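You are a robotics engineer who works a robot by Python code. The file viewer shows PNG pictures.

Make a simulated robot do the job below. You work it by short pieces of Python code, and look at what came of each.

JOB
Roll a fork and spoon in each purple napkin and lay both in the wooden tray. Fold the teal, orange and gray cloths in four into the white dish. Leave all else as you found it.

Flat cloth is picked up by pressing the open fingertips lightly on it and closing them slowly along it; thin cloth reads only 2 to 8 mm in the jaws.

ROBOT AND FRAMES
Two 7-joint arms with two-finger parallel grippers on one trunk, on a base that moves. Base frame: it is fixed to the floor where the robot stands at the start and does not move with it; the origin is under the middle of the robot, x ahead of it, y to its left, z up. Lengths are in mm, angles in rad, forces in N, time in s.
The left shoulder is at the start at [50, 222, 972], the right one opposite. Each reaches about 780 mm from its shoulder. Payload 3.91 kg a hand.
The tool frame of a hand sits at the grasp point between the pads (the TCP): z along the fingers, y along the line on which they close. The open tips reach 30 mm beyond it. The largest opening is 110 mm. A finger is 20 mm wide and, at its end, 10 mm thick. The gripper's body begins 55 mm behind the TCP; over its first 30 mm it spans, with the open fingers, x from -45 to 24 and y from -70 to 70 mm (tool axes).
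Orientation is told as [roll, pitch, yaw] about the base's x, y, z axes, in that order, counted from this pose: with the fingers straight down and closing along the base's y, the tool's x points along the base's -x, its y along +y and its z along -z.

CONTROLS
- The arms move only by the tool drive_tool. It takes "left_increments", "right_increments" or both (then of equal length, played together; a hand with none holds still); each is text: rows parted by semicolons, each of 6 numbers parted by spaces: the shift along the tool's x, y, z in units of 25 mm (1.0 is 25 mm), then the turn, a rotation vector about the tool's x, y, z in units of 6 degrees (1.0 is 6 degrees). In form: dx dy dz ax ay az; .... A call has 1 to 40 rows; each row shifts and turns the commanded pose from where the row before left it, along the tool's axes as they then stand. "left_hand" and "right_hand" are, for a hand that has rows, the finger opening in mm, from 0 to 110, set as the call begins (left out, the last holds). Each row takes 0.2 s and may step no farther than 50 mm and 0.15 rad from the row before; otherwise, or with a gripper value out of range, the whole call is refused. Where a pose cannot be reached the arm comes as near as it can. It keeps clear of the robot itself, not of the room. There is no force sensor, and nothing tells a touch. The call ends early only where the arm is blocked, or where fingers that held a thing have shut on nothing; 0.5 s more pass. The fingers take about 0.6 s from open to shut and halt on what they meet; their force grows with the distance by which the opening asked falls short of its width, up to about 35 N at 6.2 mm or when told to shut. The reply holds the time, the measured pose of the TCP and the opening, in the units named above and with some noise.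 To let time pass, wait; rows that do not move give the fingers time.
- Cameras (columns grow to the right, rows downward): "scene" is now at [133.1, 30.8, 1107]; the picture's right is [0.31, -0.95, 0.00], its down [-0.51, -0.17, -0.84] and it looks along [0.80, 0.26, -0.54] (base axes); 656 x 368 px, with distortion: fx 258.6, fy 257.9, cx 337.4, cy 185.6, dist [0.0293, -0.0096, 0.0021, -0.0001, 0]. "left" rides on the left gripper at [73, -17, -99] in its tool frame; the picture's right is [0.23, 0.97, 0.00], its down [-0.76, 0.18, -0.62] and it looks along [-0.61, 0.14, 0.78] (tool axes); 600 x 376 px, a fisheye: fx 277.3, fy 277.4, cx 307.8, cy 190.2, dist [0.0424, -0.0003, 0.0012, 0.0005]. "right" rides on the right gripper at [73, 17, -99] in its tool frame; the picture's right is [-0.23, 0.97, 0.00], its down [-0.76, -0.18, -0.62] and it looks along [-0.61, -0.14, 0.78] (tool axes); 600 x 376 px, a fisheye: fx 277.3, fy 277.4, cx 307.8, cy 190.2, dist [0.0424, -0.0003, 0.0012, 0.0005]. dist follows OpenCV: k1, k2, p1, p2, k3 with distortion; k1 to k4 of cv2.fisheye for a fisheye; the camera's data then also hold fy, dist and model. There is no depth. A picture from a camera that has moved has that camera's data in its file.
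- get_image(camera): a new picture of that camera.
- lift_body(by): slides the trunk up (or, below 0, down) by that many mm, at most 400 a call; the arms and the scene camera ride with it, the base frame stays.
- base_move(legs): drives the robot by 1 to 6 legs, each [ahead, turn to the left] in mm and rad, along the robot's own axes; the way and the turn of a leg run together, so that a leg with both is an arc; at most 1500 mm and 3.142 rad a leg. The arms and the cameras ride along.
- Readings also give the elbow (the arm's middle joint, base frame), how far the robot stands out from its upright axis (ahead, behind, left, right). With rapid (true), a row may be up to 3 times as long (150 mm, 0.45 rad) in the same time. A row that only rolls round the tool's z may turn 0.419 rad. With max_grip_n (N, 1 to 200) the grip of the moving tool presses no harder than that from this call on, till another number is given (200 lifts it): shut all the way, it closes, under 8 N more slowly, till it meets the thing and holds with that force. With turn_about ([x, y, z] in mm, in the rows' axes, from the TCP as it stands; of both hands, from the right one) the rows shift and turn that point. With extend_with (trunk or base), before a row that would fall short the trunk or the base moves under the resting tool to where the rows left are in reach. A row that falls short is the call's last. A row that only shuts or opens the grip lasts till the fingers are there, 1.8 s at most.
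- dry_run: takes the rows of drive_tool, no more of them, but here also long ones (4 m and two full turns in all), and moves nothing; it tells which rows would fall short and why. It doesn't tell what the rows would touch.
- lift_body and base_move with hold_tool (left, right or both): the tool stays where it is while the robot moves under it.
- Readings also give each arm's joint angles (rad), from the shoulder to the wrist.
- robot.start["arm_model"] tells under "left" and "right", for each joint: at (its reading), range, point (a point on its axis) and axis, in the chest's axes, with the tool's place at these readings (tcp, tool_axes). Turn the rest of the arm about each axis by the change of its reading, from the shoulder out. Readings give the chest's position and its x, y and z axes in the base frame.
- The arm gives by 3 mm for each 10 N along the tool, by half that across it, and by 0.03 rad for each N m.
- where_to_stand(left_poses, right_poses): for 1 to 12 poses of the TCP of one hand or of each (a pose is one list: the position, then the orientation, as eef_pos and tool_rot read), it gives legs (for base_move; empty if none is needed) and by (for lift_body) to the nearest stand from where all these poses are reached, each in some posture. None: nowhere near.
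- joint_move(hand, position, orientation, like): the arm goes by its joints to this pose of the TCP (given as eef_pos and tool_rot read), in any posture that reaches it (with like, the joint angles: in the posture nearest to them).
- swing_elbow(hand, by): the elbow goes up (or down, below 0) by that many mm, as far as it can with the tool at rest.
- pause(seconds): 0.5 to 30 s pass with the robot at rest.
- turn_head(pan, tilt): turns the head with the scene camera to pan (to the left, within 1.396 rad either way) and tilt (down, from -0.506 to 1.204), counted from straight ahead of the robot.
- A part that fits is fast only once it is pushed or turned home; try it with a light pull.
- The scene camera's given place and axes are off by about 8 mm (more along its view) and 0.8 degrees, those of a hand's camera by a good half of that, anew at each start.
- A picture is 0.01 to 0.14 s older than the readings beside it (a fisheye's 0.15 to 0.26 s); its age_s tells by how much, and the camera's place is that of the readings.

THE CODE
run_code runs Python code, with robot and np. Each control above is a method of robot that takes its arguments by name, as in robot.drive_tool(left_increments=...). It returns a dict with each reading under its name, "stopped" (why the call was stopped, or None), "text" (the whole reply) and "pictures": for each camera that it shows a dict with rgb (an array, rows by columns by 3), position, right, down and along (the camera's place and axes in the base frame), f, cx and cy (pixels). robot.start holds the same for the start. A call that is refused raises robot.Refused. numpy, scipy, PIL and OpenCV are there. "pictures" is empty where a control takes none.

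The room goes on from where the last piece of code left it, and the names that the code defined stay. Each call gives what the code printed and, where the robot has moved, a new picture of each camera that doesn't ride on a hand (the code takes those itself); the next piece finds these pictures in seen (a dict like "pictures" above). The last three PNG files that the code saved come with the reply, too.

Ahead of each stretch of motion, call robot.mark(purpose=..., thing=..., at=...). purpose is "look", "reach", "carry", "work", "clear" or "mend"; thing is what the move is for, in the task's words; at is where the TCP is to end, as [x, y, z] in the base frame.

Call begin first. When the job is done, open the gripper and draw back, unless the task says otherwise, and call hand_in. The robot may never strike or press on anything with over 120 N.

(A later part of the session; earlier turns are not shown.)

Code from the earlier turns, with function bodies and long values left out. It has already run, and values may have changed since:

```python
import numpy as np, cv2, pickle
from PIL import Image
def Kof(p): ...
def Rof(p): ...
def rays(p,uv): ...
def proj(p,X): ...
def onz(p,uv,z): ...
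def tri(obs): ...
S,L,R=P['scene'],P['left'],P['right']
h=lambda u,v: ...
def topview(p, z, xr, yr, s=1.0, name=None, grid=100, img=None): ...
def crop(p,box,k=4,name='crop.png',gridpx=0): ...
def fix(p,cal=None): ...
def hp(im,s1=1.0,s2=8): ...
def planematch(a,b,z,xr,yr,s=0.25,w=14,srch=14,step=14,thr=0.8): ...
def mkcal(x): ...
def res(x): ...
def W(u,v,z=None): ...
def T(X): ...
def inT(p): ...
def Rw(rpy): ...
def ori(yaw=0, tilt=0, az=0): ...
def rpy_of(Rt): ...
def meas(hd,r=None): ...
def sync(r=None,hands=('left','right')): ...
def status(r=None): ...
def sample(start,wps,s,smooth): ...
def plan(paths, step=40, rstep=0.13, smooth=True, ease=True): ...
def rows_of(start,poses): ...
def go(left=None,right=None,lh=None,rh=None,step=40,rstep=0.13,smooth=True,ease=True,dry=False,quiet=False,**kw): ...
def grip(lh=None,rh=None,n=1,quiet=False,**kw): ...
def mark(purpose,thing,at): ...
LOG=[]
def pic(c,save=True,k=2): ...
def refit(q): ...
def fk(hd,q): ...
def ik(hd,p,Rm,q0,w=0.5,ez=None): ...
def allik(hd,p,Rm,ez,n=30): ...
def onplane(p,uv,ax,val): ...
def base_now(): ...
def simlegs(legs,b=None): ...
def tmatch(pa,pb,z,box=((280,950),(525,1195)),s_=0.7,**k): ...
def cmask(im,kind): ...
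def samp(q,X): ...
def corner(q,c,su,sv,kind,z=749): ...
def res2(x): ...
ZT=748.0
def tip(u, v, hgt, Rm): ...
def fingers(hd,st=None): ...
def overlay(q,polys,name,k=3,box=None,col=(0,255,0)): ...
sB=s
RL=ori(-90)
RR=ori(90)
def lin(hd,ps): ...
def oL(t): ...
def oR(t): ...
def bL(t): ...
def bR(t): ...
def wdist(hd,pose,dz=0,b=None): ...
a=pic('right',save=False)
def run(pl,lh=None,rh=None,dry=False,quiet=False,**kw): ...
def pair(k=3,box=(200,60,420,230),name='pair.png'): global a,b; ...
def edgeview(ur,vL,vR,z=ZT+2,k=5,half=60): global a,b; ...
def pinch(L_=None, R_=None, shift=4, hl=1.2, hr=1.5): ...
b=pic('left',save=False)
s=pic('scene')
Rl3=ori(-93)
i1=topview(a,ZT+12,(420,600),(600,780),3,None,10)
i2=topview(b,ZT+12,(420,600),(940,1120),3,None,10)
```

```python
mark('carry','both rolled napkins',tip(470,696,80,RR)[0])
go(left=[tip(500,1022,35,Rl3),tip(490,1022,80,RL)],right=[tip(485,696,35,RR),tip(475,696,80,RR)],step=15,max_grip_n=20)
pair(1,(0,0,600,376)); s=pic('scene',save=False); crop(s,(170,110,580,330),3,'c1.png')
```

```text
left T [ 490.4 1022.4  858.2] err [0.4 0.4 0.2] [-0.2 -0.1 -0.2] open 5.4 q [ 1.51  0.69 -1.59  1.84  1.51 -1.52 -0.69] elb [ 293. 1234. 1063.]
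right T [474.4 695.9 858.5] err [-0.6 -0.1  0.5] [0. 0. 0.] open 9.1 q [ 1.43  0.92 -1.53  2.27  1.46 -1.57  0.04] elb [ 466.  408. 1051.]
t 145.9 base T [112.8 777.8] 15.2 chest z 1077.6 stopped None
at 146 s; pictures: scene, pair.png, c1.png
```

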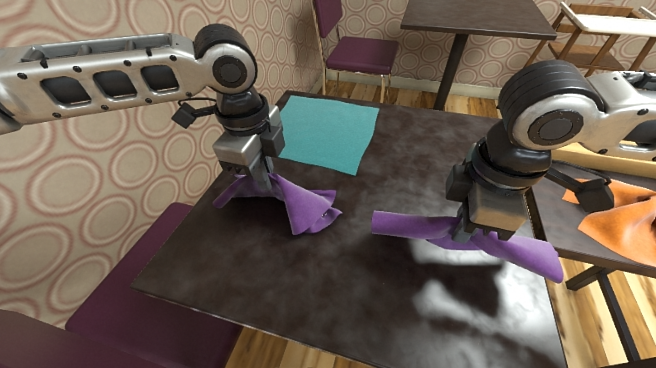

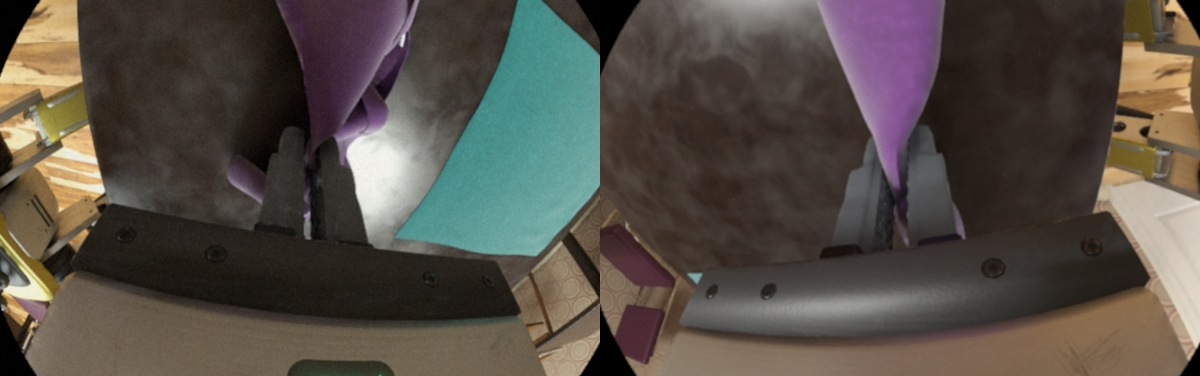

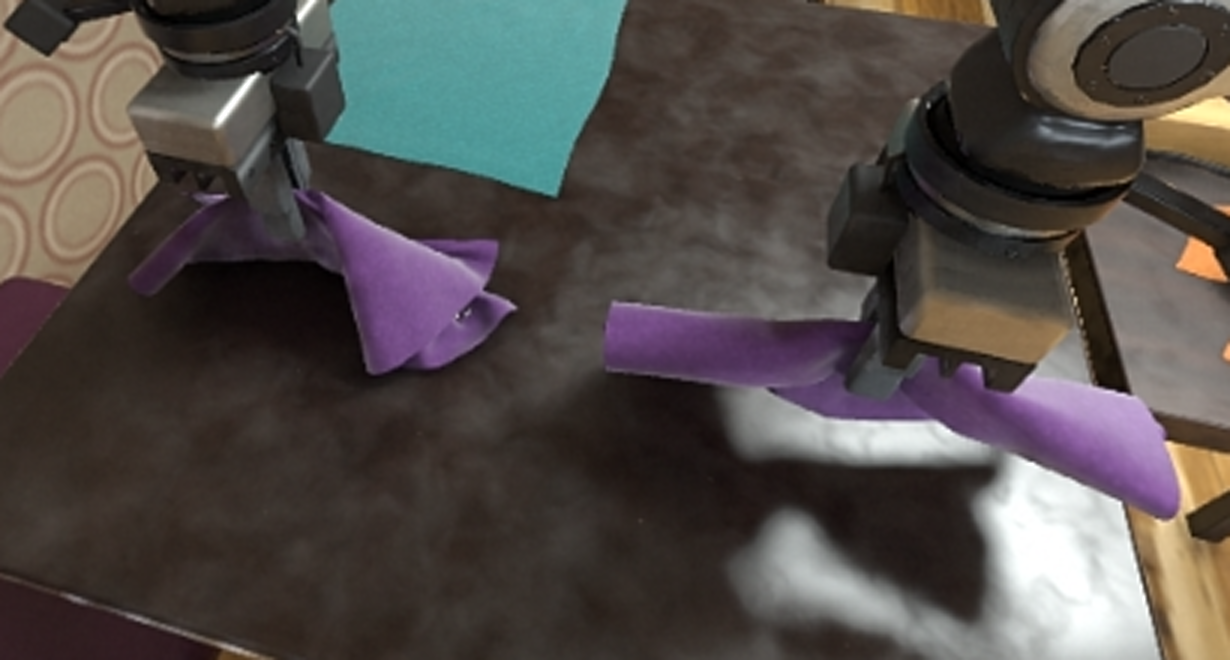

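```python
crop(s,(200,150,360,250),8,'c1.png',20); crop(b,(200,0,450,250),4,'c2.png',20)
print('right end glint',onz(s,[(324,215)],ZT+5),onz(s,[(324,215)],ZT+25))
print('ends',onz(s,[(294,234),(342,212),(335,191),(216,206)],ZT+3))
print('glint left cam',onz(b,[(402,40)],ZT+15),onz(b,[(402,40)],ZT+40))
```

```text
right end glint [[501.53 920.97 753.  ]] [[488.74 915.87 773.  ]]
ends [[ 446.98  962.97  751.  ]
 [ 519.21  888.77  751.  ]
 [ 568.33  917.46  751.  ]
 [ 466.66 1141.95  751.  ]]
glint left cam [[ 545.84 1083.38  763.  ]] [[ 536.89 1084.35  788.  ]]
at 146 s; pictures: c1.png, c2.png
```

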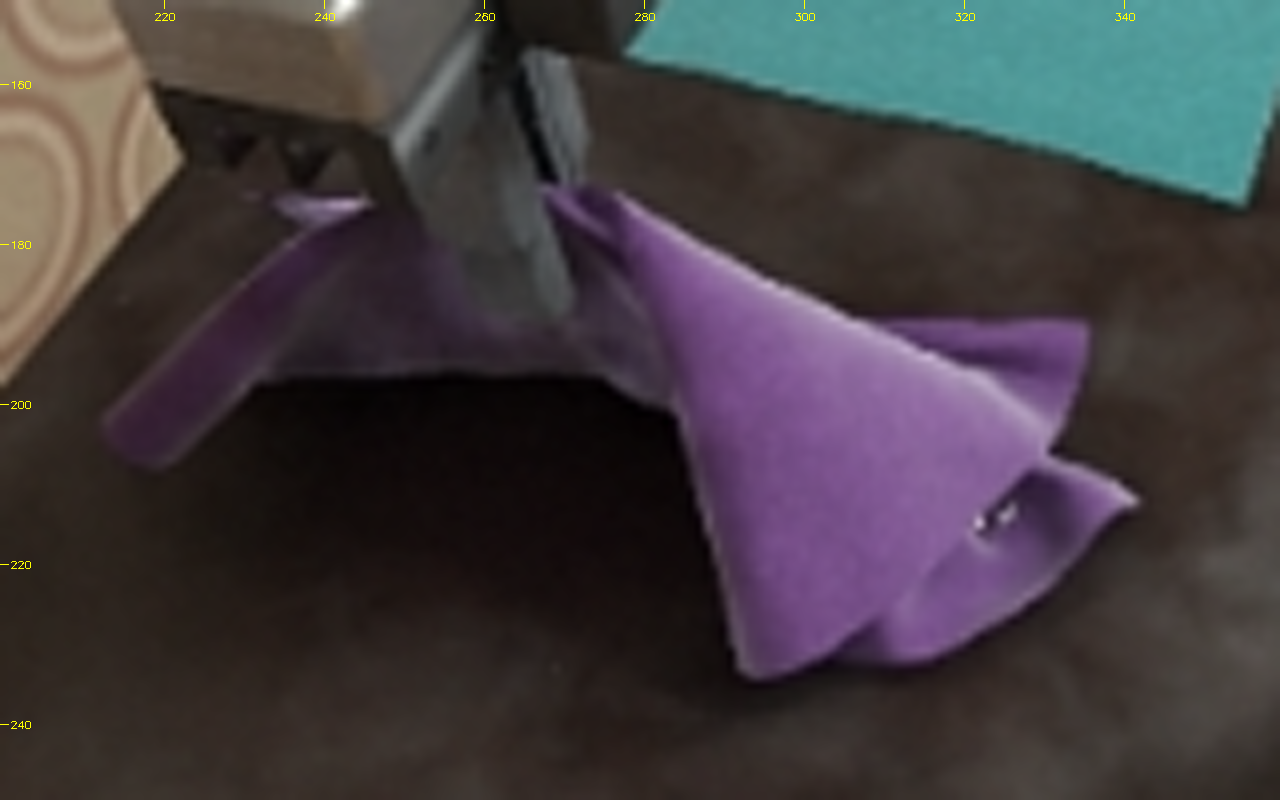

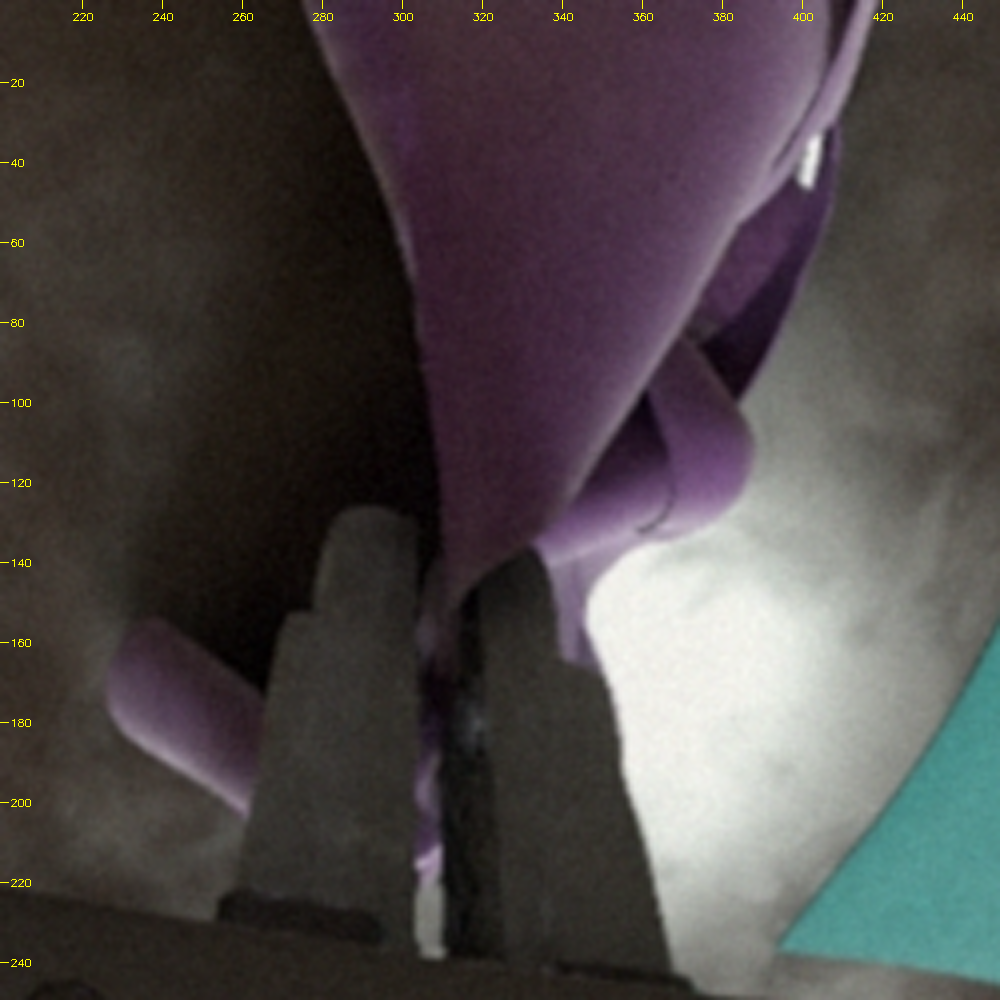

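```python
print('sling bottom on u=488',onplane(s,[(240,196.5),(262,196),(280,200)],0,488))
print('on u=505',onplane(s,[(240,196.5),(262,196),(280,200)],0,505))
print('left end tri',tri([(s,(216,205)),(b,(232,165))]))
def avgpic(c,n=6):
    ps=[pic(c,save=False) for _ in range(n)]; q=dict(ps[-1]); q['rgb']=np.mean([p['rgb'] for p in ps],0).astype(np.uint8); return q
def gam(q,g=0.55):
    q=dict(q); q['rgb']=(255*(q['rgb']/255.)**g).astype(np.uint8); return q
s=avgpic('scene'); b=avgpic('left'); a=avgpic('right')
crop(gam(s),(200,150,360,250),8,'c1.png',20); crop(gam(b),(200,0,450,250),4,'c2.png',20); crop(gam(s),(360,170,580,300),6,'c3.png',20)
```

```text
sling bottom on u=488 [[ 488.   1092.43  772.47]
 [ 488.   1039.35  791.3 ]
 [ 488.   1002.03  791.27]]
on u=505 [[ 505.   1110.82  745.78]
 [ 505.   1054.26  765.85]
 [ 505.   1014.48  765.81]]
left end tri (array([ 434.1, 1043.9,  867. ]), [31.0, 31.0])
at 147 s; pictures: c1.png, c2.png, c3.png
```

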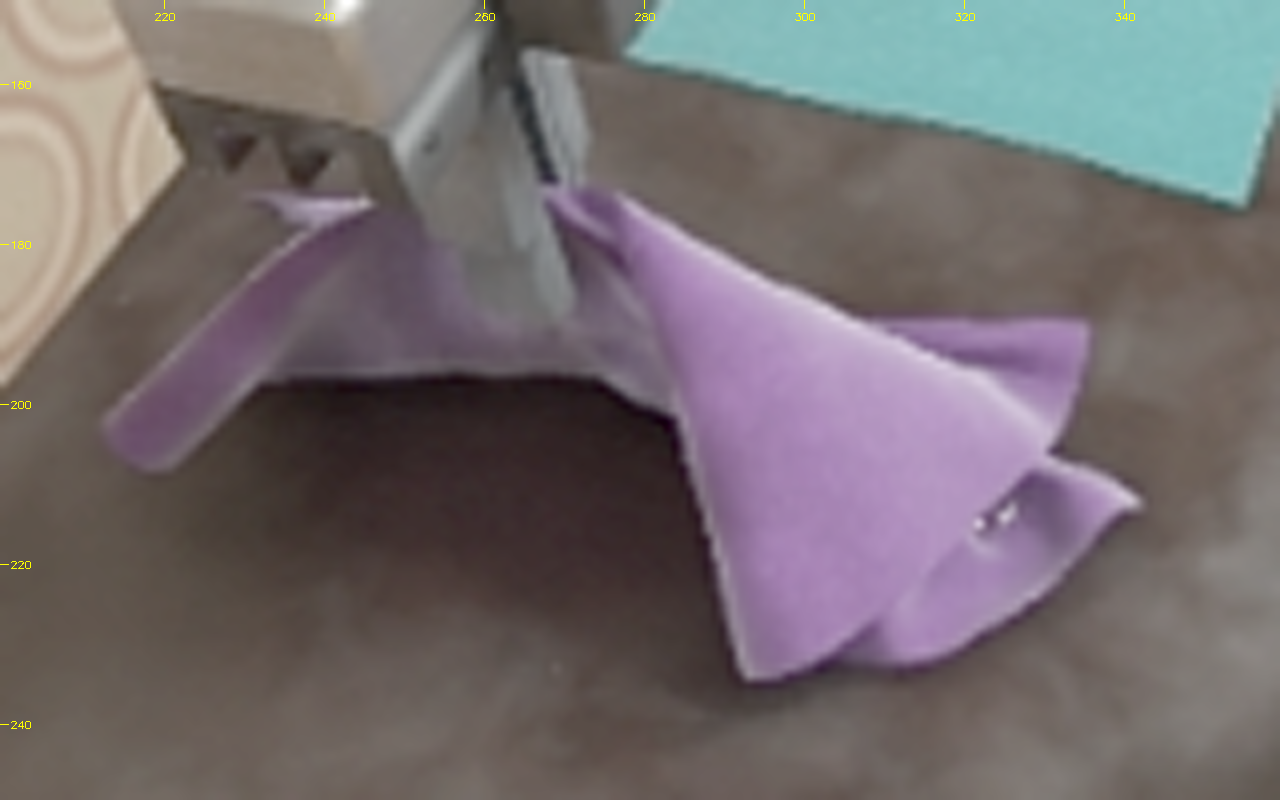

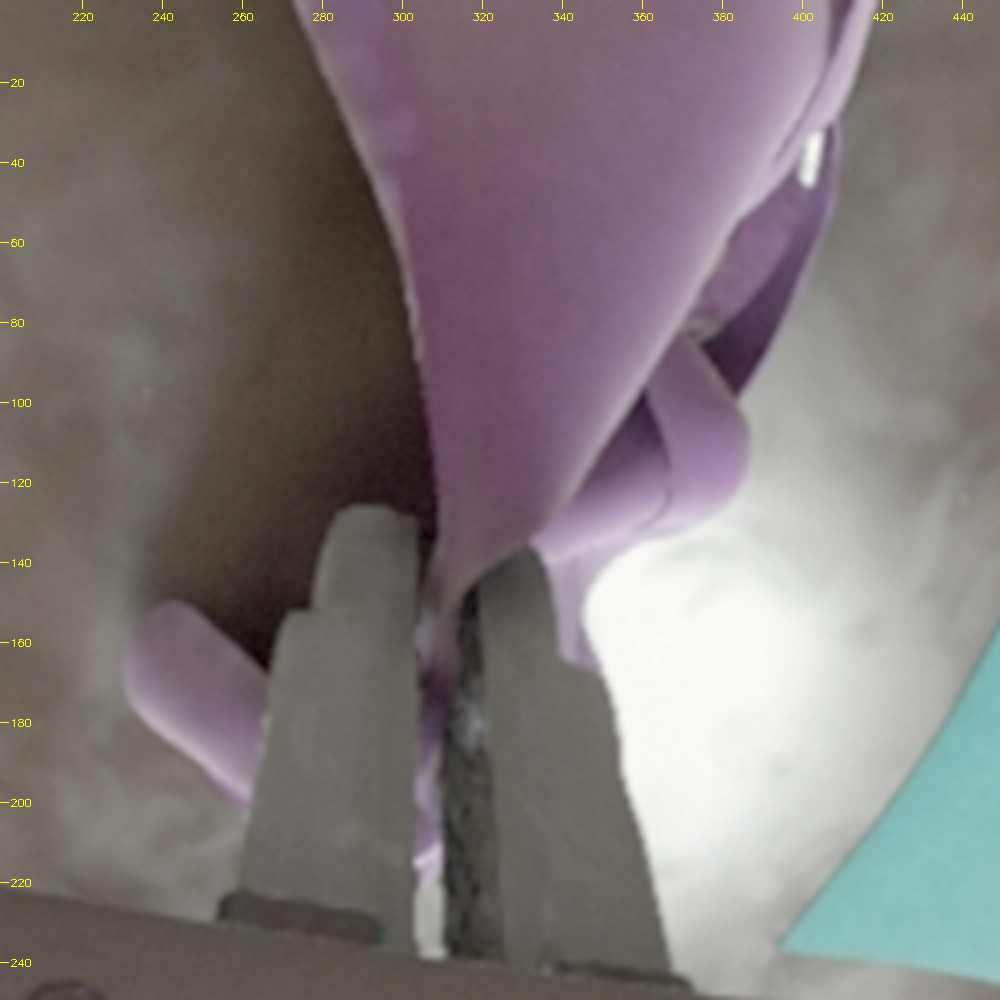

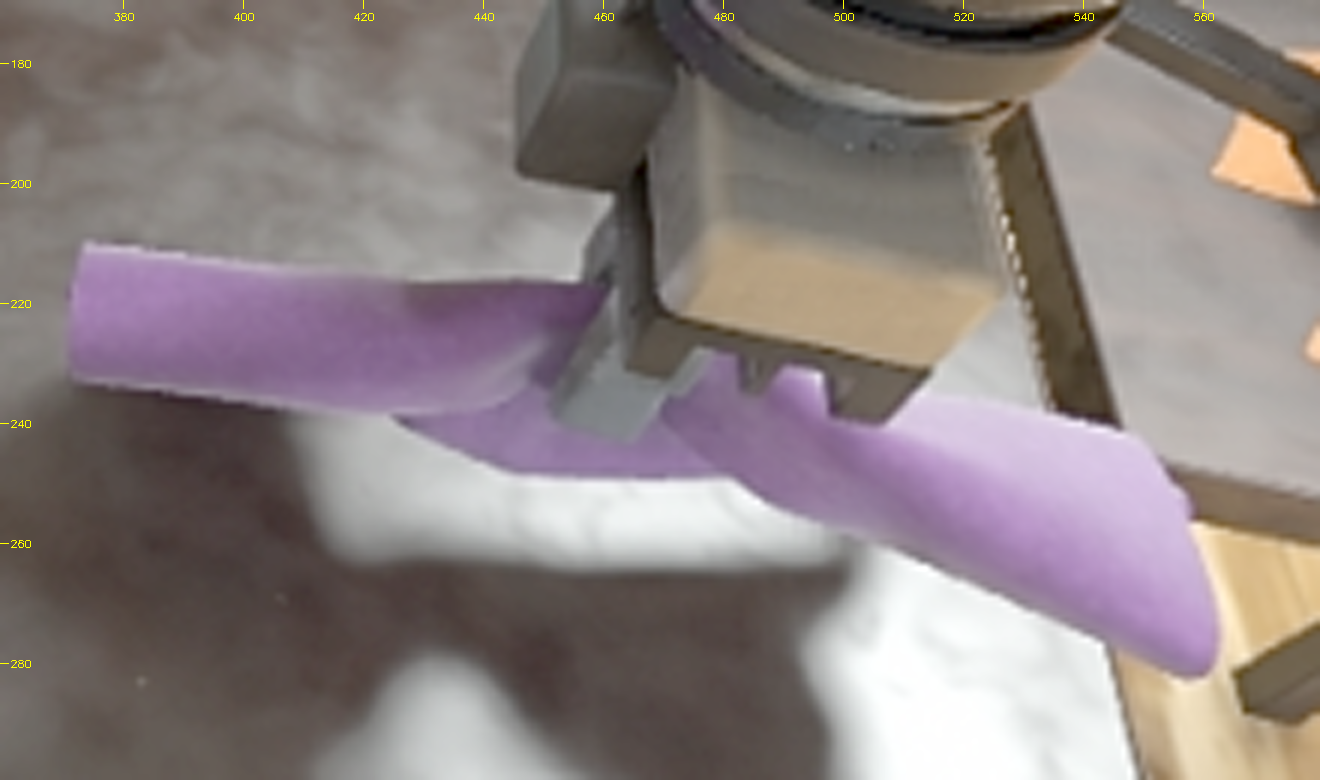

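```python
mark('mend','left purple napkin, lay it open again',tip(420,1025,12,RL)[0])
go(left=[tip(465,1024,70,oL(5)),tip(435,1026,42,oL(12)),tip(420,1027,14,oL(15))],step=14)
pair(2,(100,0,500,300),'pair0.png')
grip(lh=40,quiet=True)
go(left=[tip(405,1035,60,oL(10)),tip(390,1075,125,RL)],step=35)
s=pic('scene',save=False); b=pic('left'); crop(gam(s,.7),(170,130,370,290),6,'c1.png',20)
```

```text
left T [ 412.4 1027.2  791.6] err [0.2 0.2 0.6] [-0.  -0.  -0.1] open 5.6 q [ 1.35  0.94 -1.75  2.29  0.99 -1.29 -0.39] elb [ 224. 1273. 1032.]
right T [474.8 695.9 858.4] err [-0.2 -0.1  0.4] [0. 0. 0.] open 9.1 q [ 1.43  0.92 -1.53  2.27  1.46 -1.57  0.04] elb [ 466.  407. 1050.]
t 149.0 base T [112.8 777.8] 15.2 chest z 1076.5 stopped None
left T [ 390.3 1075.2  903.5] err [0.3 0.2 0.5] [-0.3  0.  -0.1] open 39.7 q [ 1.61  1.07 -1.55  2.22  1.62 -1.6  -0.68] elb [ 194. 1288. 1083.]
right T [474.8 695.9 858.4] err [-0.2 -0.1  0.4] [0. 0. 0.] open 9.1 q [ 1.43  0.92 -1.53  2.27  1.46 -1.57  0.04] elb [ 466.  407. 1050.]
t 151.2 base T [112.8 777.8] 15.2 chest z 1076.5 stopped None
at 151 s; pictures: scene, pair0.png, left.png, c1.png
```

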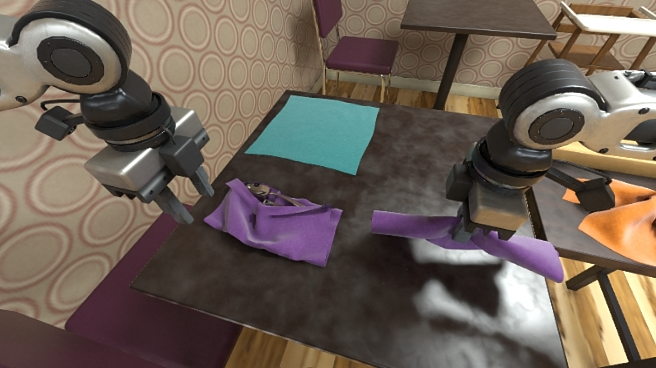

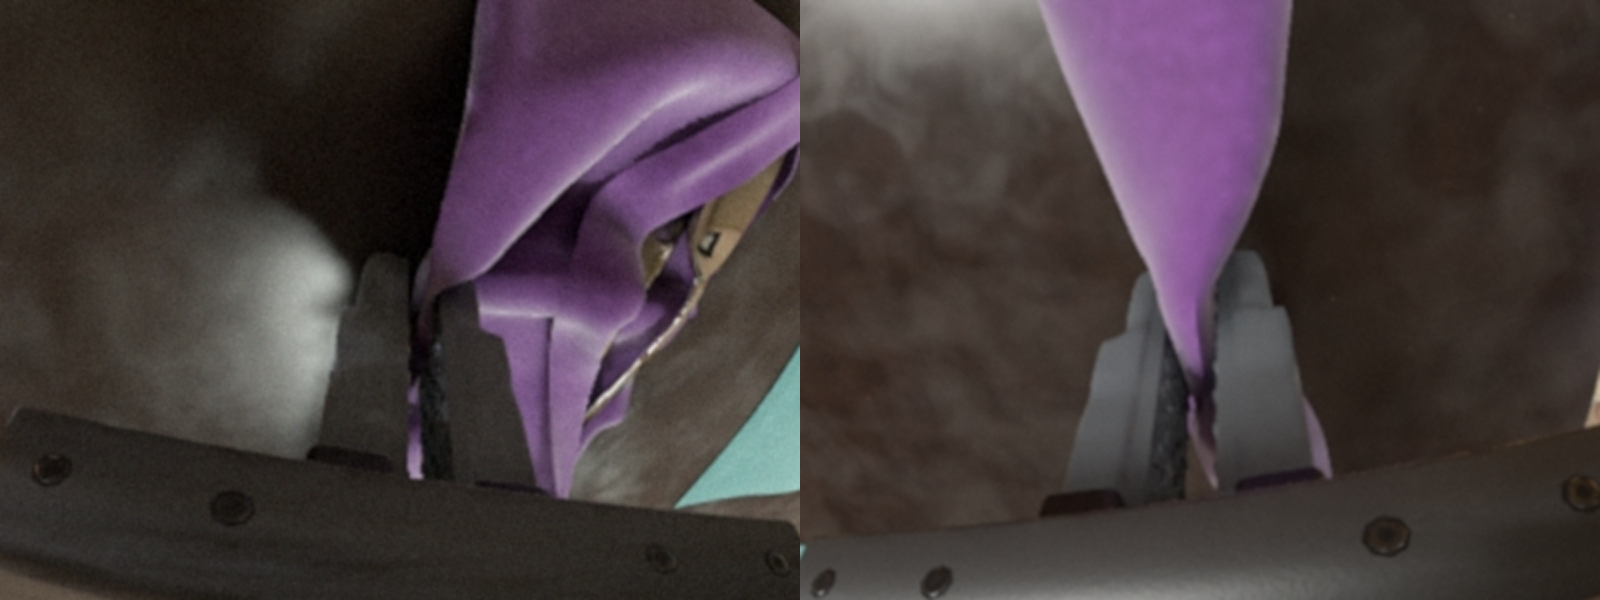

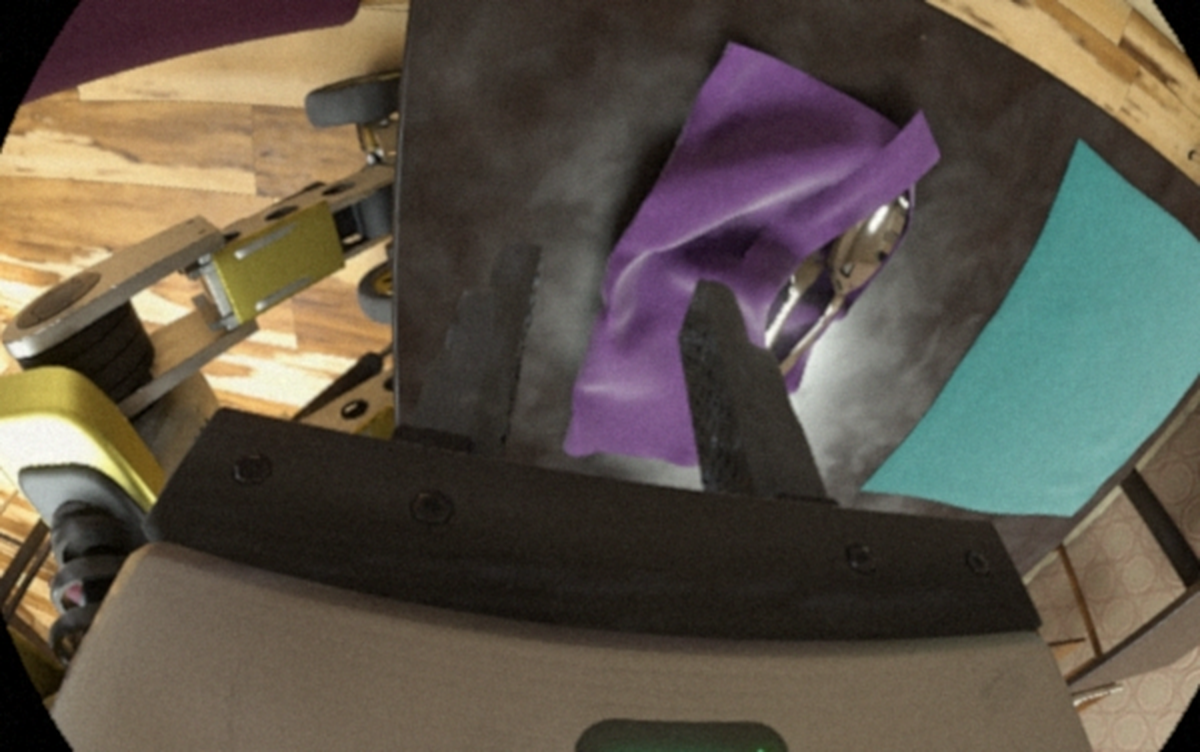

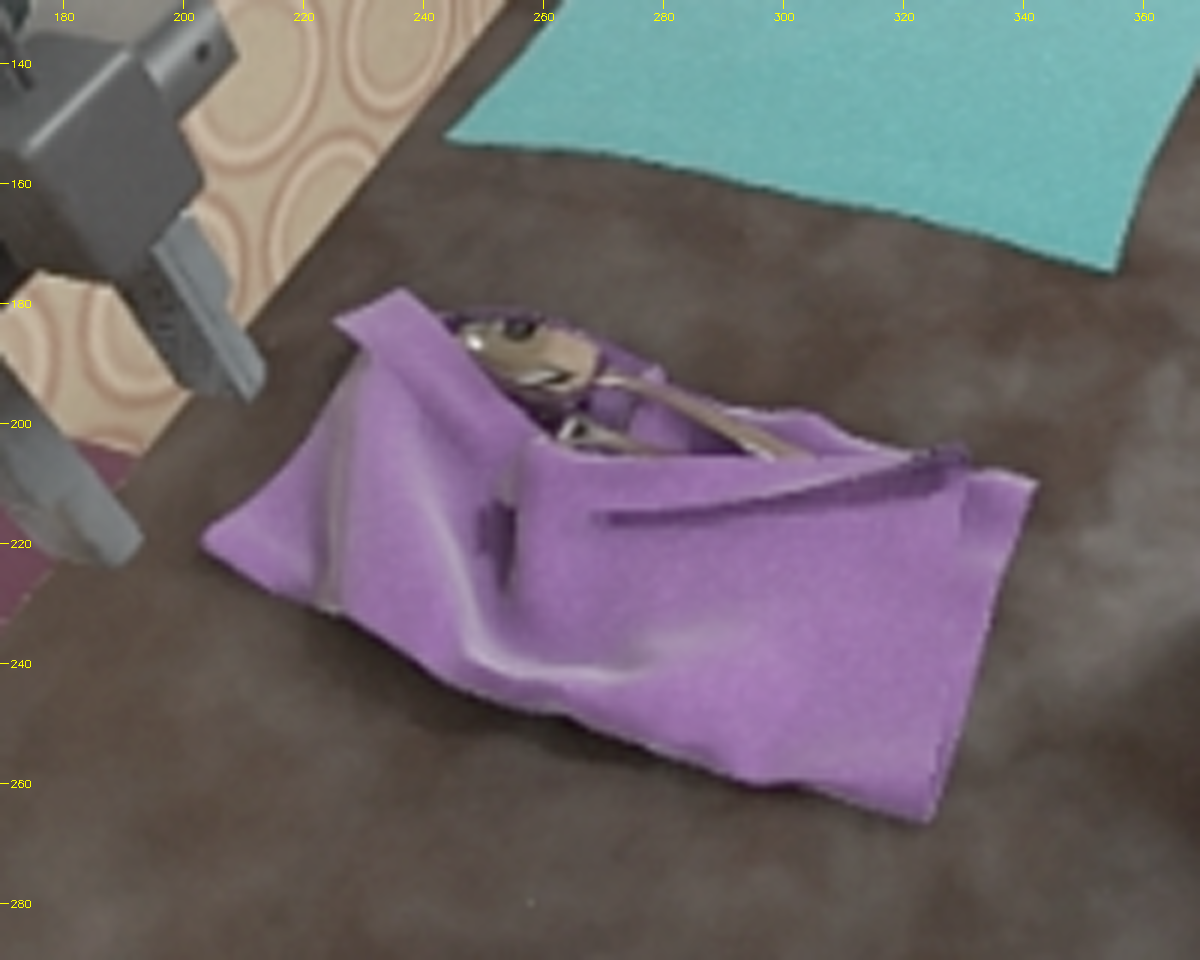

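```python
sc=[p for p in LOG if p['cam']=='scene']
for i,p in enumerate(sc): print(i,T(p['position']).round(),np.round(T(p['along']),2))
sT=inT(fix([p for p in sc if p['position'][2]>1225][1])); s0=inT(fix(S))
crop(sT,(420,90,656,240),6,'c1.png',20); crop(s0,(310,105,560,215),6,'c2.png',20)
```

```text
0 [ 194.  819. 1187.] [ 0.75  0.22 -0.63]
1 [ 194.  819. 1188.] [ 0.75  0.22 -0.63]
2 [ 239.  777. 1173.] [ 0.66  0.01 -0.75]
3 [ 239.  777. 1172.] [ 0.66  0.01 -0.75]
4 [ 239.  777. 1176.] [ 0.66  0.01 -0.75]
5 [ 239.  777. 1172.] [ 0.66  0.01 -0.75]
6 [ 239.  777. 1173.] [ 0.66  0.01 -0.75]
7 [ 239.  777. 1173.] [ 0.66  0.01 -0.75]
8 [ 239.  777. 1173.] [ 0.66  0.01 -0.75]
9 [ 239.  777. 1173.] [ 0.66  0.01 -0.75]
10 [ 239.  777. 1242.] [ 0.66  0.01 -0.75]
11 [ 239.  777. 1243.] [ 0.66  0.01 -0.75]
12 [ 239.  777. 1243.] [ 0.66  0.01 -0.75]
13 [ 239.  777. 1242.] [ 0.66  0.01 -0.75]
14 [ 235.  808. 1190.] [ 0.64  0.17 -0.75]
15 [ 235.  809. 1184.] [ 0.64  0.17 -0.75]
16 [ 235.  808. 1186.] [ 0.64  0.17 -0.75]
17 [ 235.  808. 1187.] [ 0.64  0.17 -0.75]
18 [ 234.  809. 1186.] [ 0.64  0.17 -0.75]
19 [ 235.  809. 1188.] [ 0.64  0.17 -0.75]
20 [ 235.  808. 1187.] [ 0.64  0.17 -0.75]
21 [ 235.  808. 1187.] [ 0.64  0.17 -0.75]
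22 [ 235.  808. 1187.] [ 0.64  0.17 -0.75]
23 [ 235.  808. 1187.] [ 0.64  0.17 -0.75]
24 [ 235.  808. 1187.] [ 0.64  0.17 -0.75]
25 [ 235.  808. 1187.] [ 0.64  0.17 -0.75]
26 [ 235.  808. 1187.] [ 0.64  0.17 -0.75]
27 [ 235.  808. 1186.] [ 0.64  0.17 -0.75]
at 151 s; pictures: c1.png, c2.png
```

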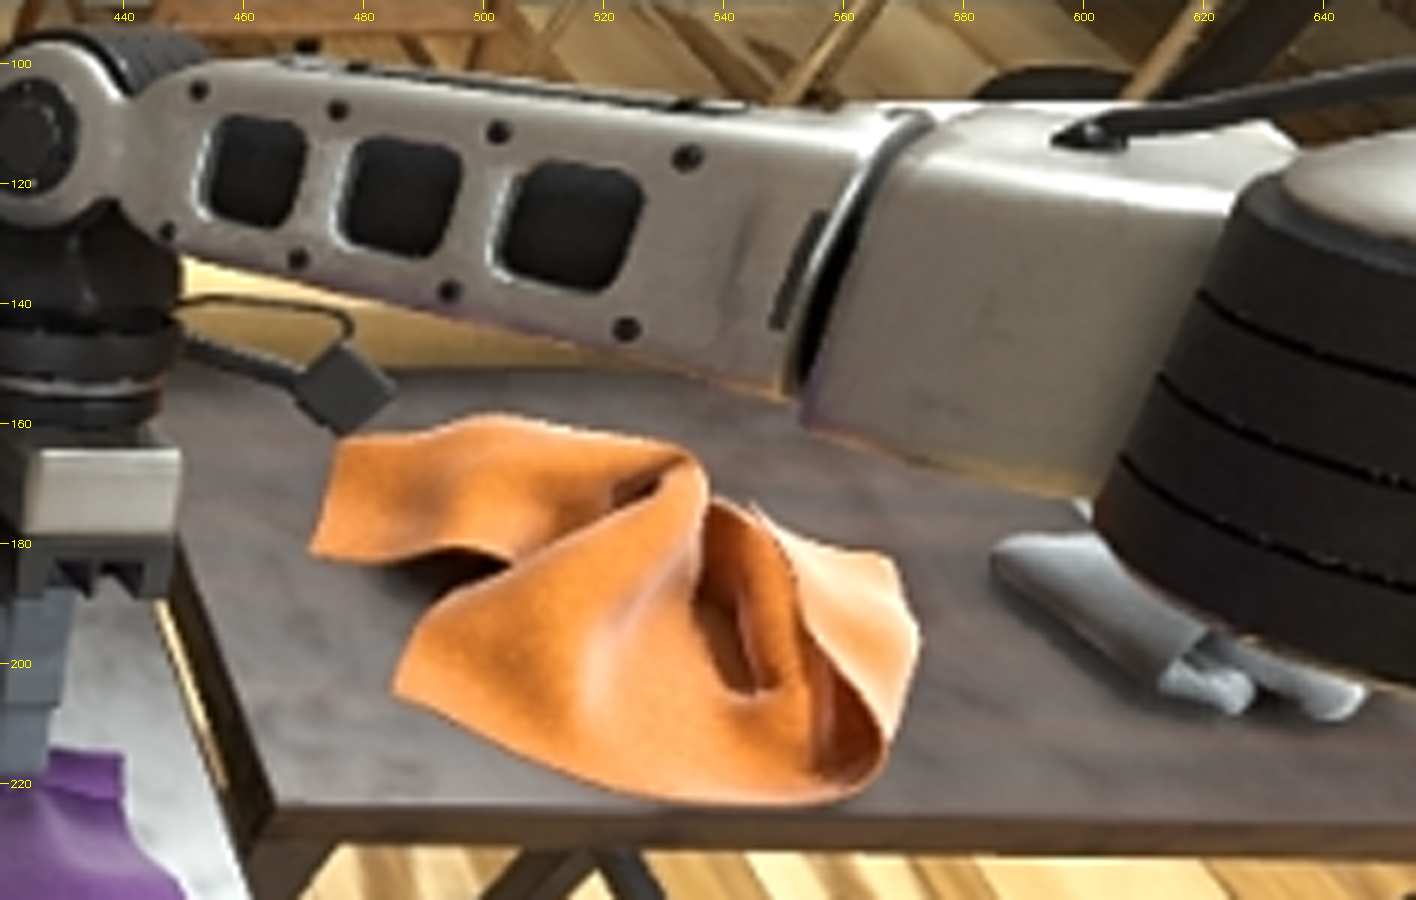

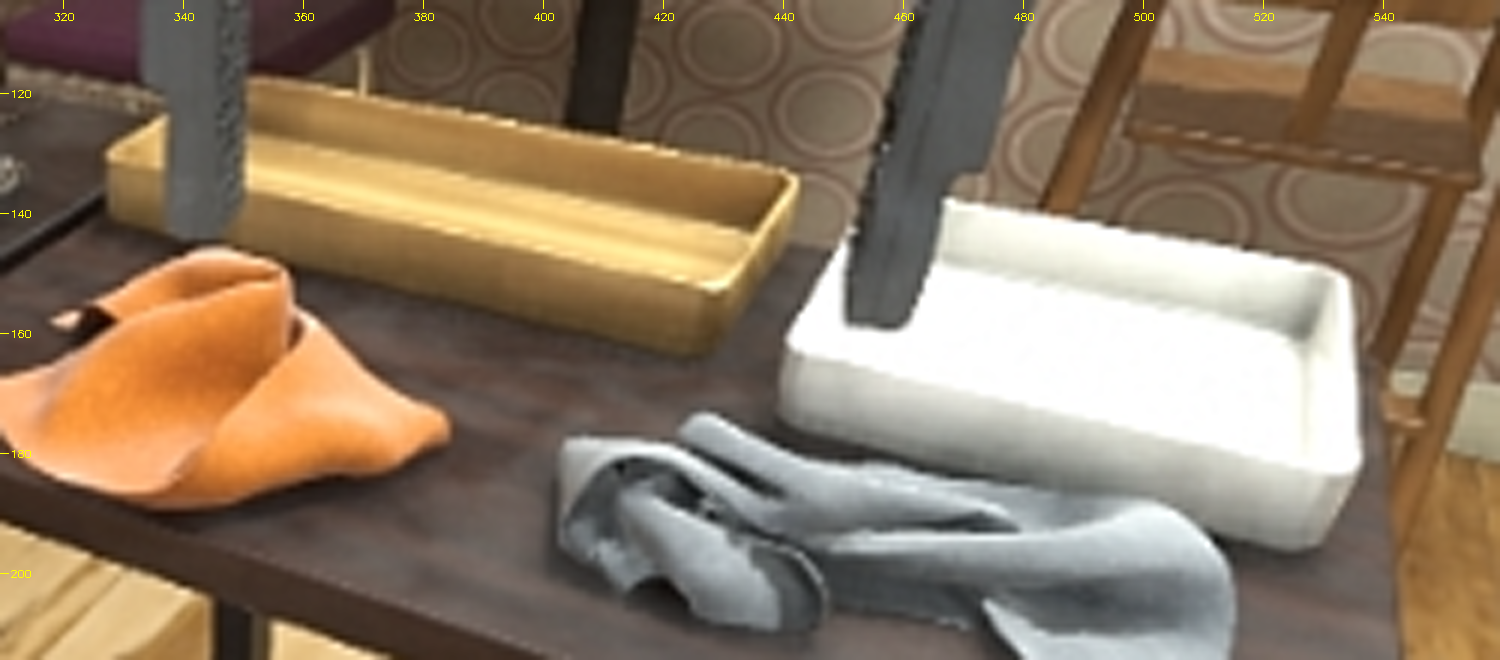

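```python
sT=inT(fix(sc[9]))
ims=[]
for z in(742,778):
    ims.append(np.hstack([topview(q,z,(520,1000),(-110,560),1.1,None,50) for q in(s0,sT)]))
Image.fromarray(np.vstack(ims)).save('top.png')
# hip cap by mirror symmetry
def torobot(q,b):
    c,s_=np.cos(b[2]),np.sin(b[2]);Rm=np.array([[c,s_,0],[-s_,c,0],[0,0,1]]);o=dict(q)
    o['position']=Rm@(q['position']-[b[0],b[1],0])
    for k in('right','down','along'): o[k]=Rm@q[k]
    return o
rp=[inT(fix(p)) for p in LOG if p['cam']=='right' and abs(T(p['position'])[2]-973)<4 and abs(T(p['position'])[1]-503)<8][0]
rp=torobot(rp,[114.4,774.5,np.radians(.6)]); lp=torobot(b,base_now())
def tri2(L):
    A=np.zeros((3,3));bb=np.zeros(3)
    for o,v in L: Mx=np.eye(3)-np.outer(v,v);A+=Mx;bb+=Mx@o
    X=np.linalg.solve(A,bb);return X.round(),[round(np.linalg.norm(np.cross(X-o,v))) for o,v in L]
mir=np.array([1,-1,1])
for ul,ur in(((60,303),(1195,133)),((195,218),(1043,92))):
    print(tri2([(lp['position']-[0,0,13],rays(lp,[h(*ul)])[0]),(rp['position']*mir,rays(rp,[h(*ur)])[0]*mir)]))
```

```text
(array([ 98., 218., 832.]), [4, 4])
(array([-42., 163., 571.]), [3, 3])
at 151 s; pictures: top.png
```

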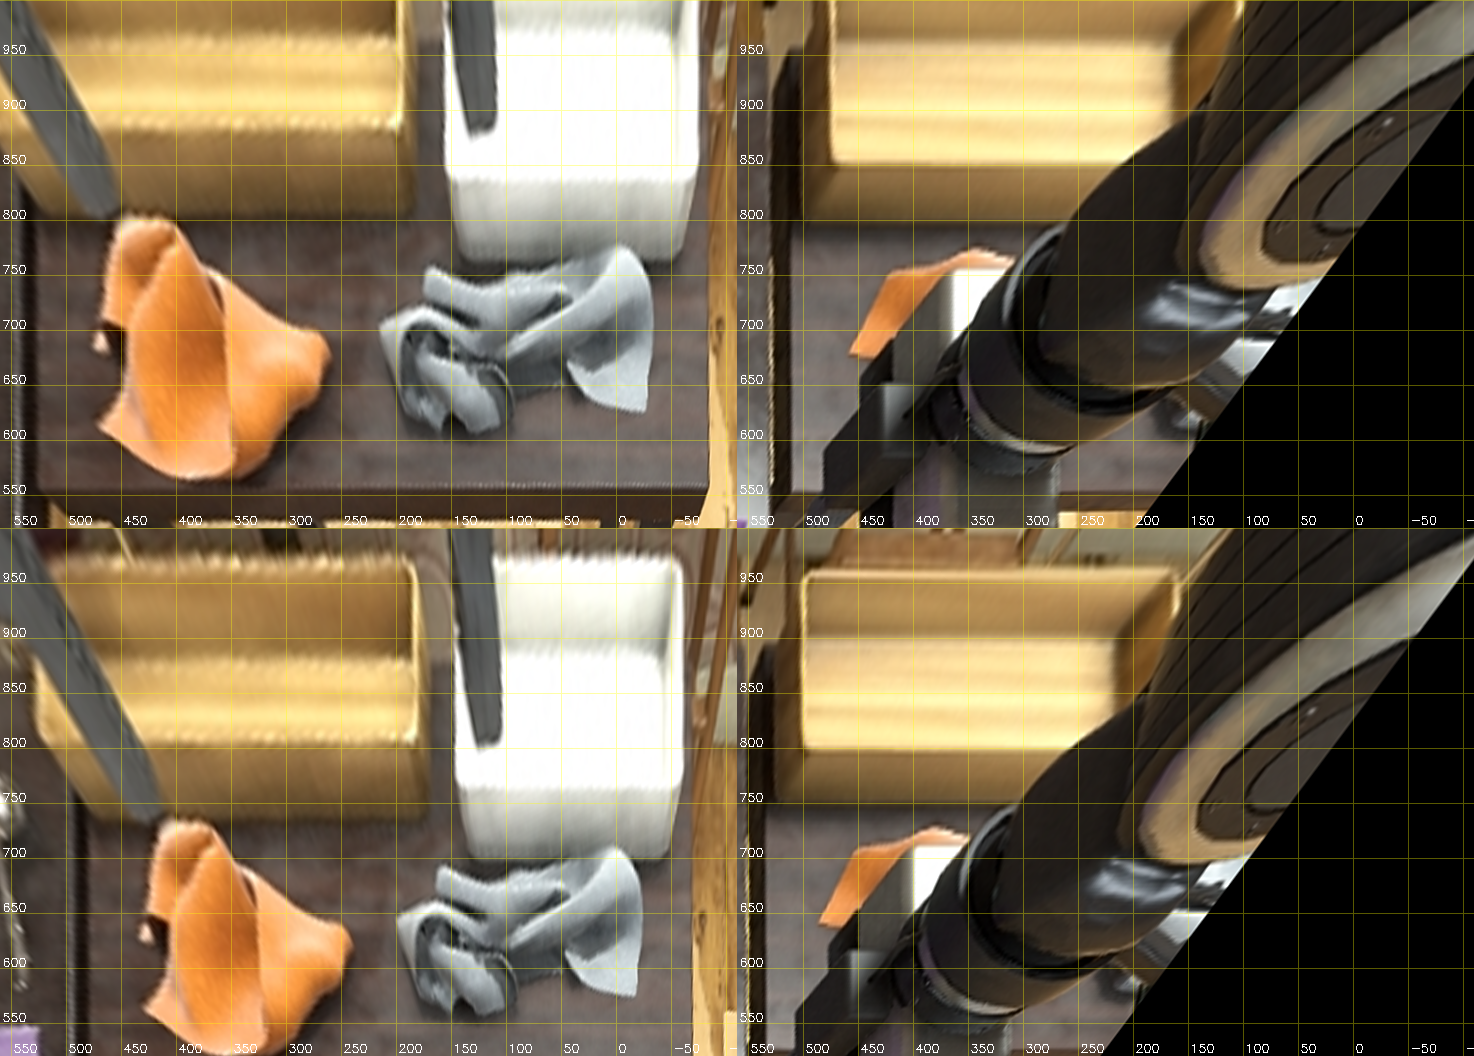

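```python
p0=fix(LOG[0])
def sym(uR,uL): return tri2([(p0['position'],rays(p0,[h(*uR)])[0]),(p0['position']*mir,rays(p0,[h(*uL)])[0]*mir)])
print('inner plate tips',sym((1026,112),(1031,243)))
print('outer plate tips',sym((1013,18),(1022,312)))
print('yellow thigh end',sym((920,65),(947,265)))
print('drum front',sym((1122,62),(1108,305)))
print('torso corner',sym((1168,90),(1142,345)))
for y in(150,170,190): print(y,'cap',onplane(lp,[h(60,303),h(8,335)],1,y).round().tolist(),'tip',onplane(lp,[h(195,218)],1,y).round())
ims=[]
for z in(782,):
    ims.append(np.hstack([topview(q,z,(700,1000),(-110,560),1.1,None,50) for q in(s0,sB)]))
Image.fromarray(np.vstack(ims)).save('top.png')
```

```text
inner plate tips (array([ 16., -74., 623.]), [1, 1])
outer plate tips (array([  22., -166.,  624.]), [1, 1])
yellow thigh end (array([  87., -122.,  549.]), [1, 1])
drum front (array([ -44., -129.,  696.]), [1, 1])
torso corner (array([ -31., -125.,  765.]), [4, 4])
150 cap [[-130.0, 150.0, 701.0], [-164.0, 150.0, 745.0]] tip [[-75. 150. 549.]]
170 cap [[-58.0, 170.0, 746.0], [-87.0, 170.0, 783.0]] tip [[-11. 170. 617.]]
190 cap [[13.0, 190.0, 791.0], [-11.0, 190.0, 822.0]] tip [[ 52. 190. 684.]]
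at 151 s; pictures: top.png
```

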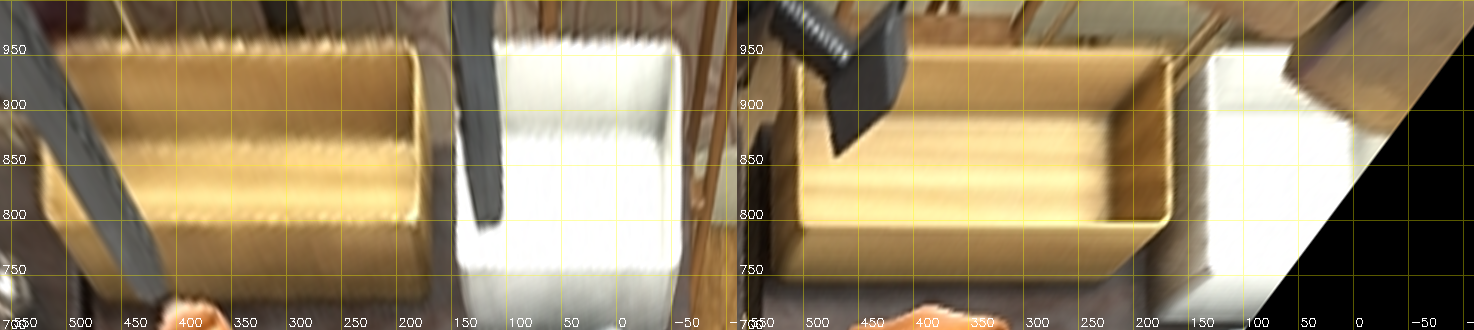

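```python
mark('carry','first roll to the wooden tray',tip(846,350,14,oR(20))[0])
go(left=[tip(395,1060,190,RL),tip(400,1040,230,RL)],right=[tip(520,640,150,RR),tip(600,540,175,RR)],step=40)
r=robot.base_move(legs=[[0,float(np.radians(45)-base_now()[2])]],hold_tool='right'); sync(r); status()
r=robot.turn_head(pan=-0.95,tilt=0.62); sync(r)
pR=[tip(690,400,170,oR(8)),tip(745,350,145,oR(14)),tip(780,350,92,oR(18)),tip(815,350,62,oR(20)),tip(842,350,36,oR(20)),tip(846,350,15,oR(20))]
go(right=pR,dry=True)
s=pic('scene'); a=pic('right')
```

```text
left T [ 399.9 1040.2 1008.5] err [-0.1  0.2  0.5] [-0.3 -0.1 -0.1] open 39.7 q [ 1.82  0.9  -1.41  2.12  1.9  -1.78 -0.57] elb [ 233. 1267. 1131.]
right T [599.6 539.6 952.8] err [-0.4 -0.4 -0.2] [0.1 0.1 0. ] open 9.1 q [ 1.6   1.25 -1.39  1.84  1.64 -1.77 -0.71] elb [ 401.  337. 1085.]
t 153.1 base T [112.7 777.7] 15.2 chest z 1078.4 stopped None
left T [ 271.7 1132.3 1008.2] err [0. 0. 0.] [0. 0. 0.] open 39.7 q [ 1.84  0.9  -1.43  2.12  1.9  -1.77 -0.58] elb [  28. 1273. 1133.]
right T [599.2 539.1 953.2] err [0. 0. 0.] [0. 0. 0.] open 9.1 q [ 1.61  1.97 -1.36  2.09  1.68 -1.8  -0.77] elb [ 390.  351. 1078.]
t 160.1 base T [114.2 777.7] 38.6 chest z 1077.1 stopped stopped in leg 1: the robot was blocked (the scanner: something stands in the base's way); the commanded pose is now the measured one
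rows 12 every row is in reach
at 162 s; pictures: scene, scene.png, right.png
```

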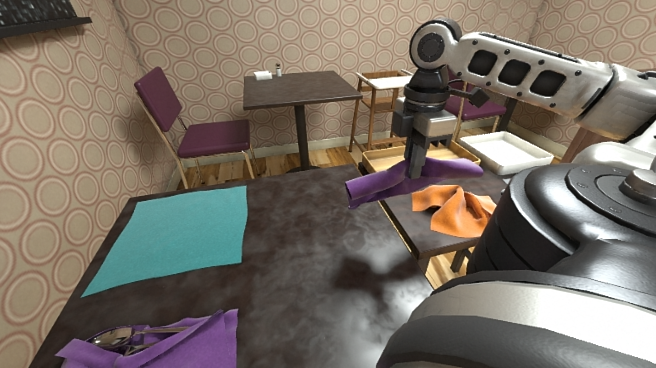

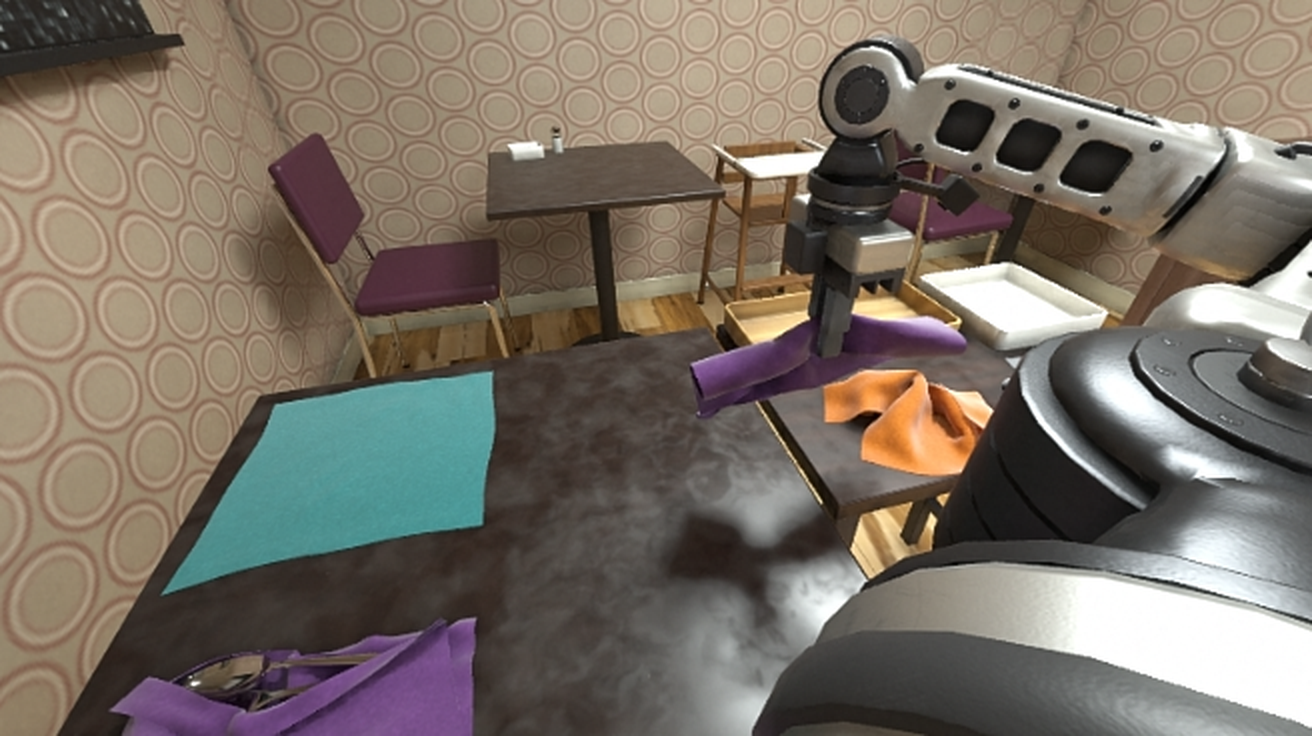

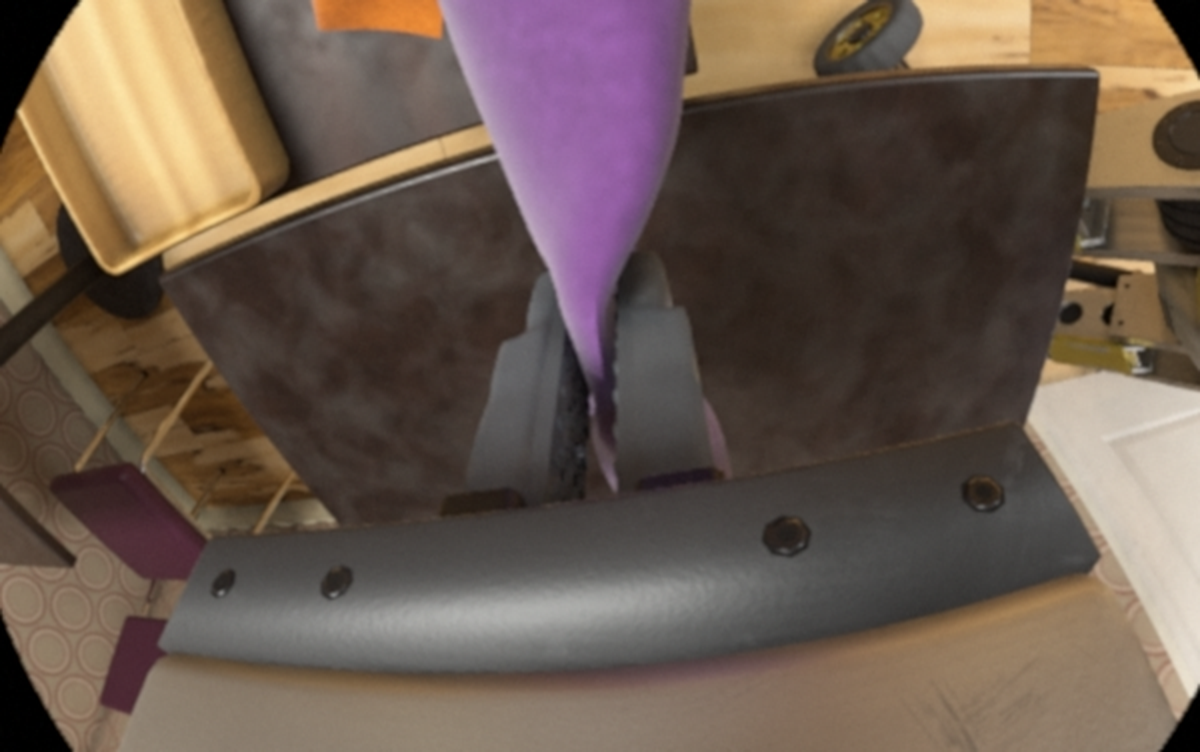

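```python
go(right=[tip(690,400,170,oR(8)),tip(745,350,140,oR(14)),tip(778,350,95,oR(18))],step=35)
s=pic('scene',save=False); a=pic('right'); crop(s,(330,90,560,240),6,'c1.png',20)
topview(a,786,(720,1000),(150,540),2.5,'top.png',20)
```

```text
left T [ 271.7 1132.3 1008.2] err [0. 0. 0.] [0. 0. 0.] open 39.7 q [ 1.84  0.9  -1.43  2.12  1.9  -1.78 -0.58] elb [  28. 1273. 1133.]
right T [768.5 349.5 871.7] err [-0.2 -0.5  0.2] [-0.  -0.2 -0.1] open 4.5 q [ 1.62  1.86 -1.68  1.2   1.57 -1.19 -1.55] elb [ 422.  364. 1071.]
t 164.3 base T [114.1 777.7] 38.6 chest z 1076.4 stopped None
at 164 s; pictures: scene, right.png, c1.png, top.png
```

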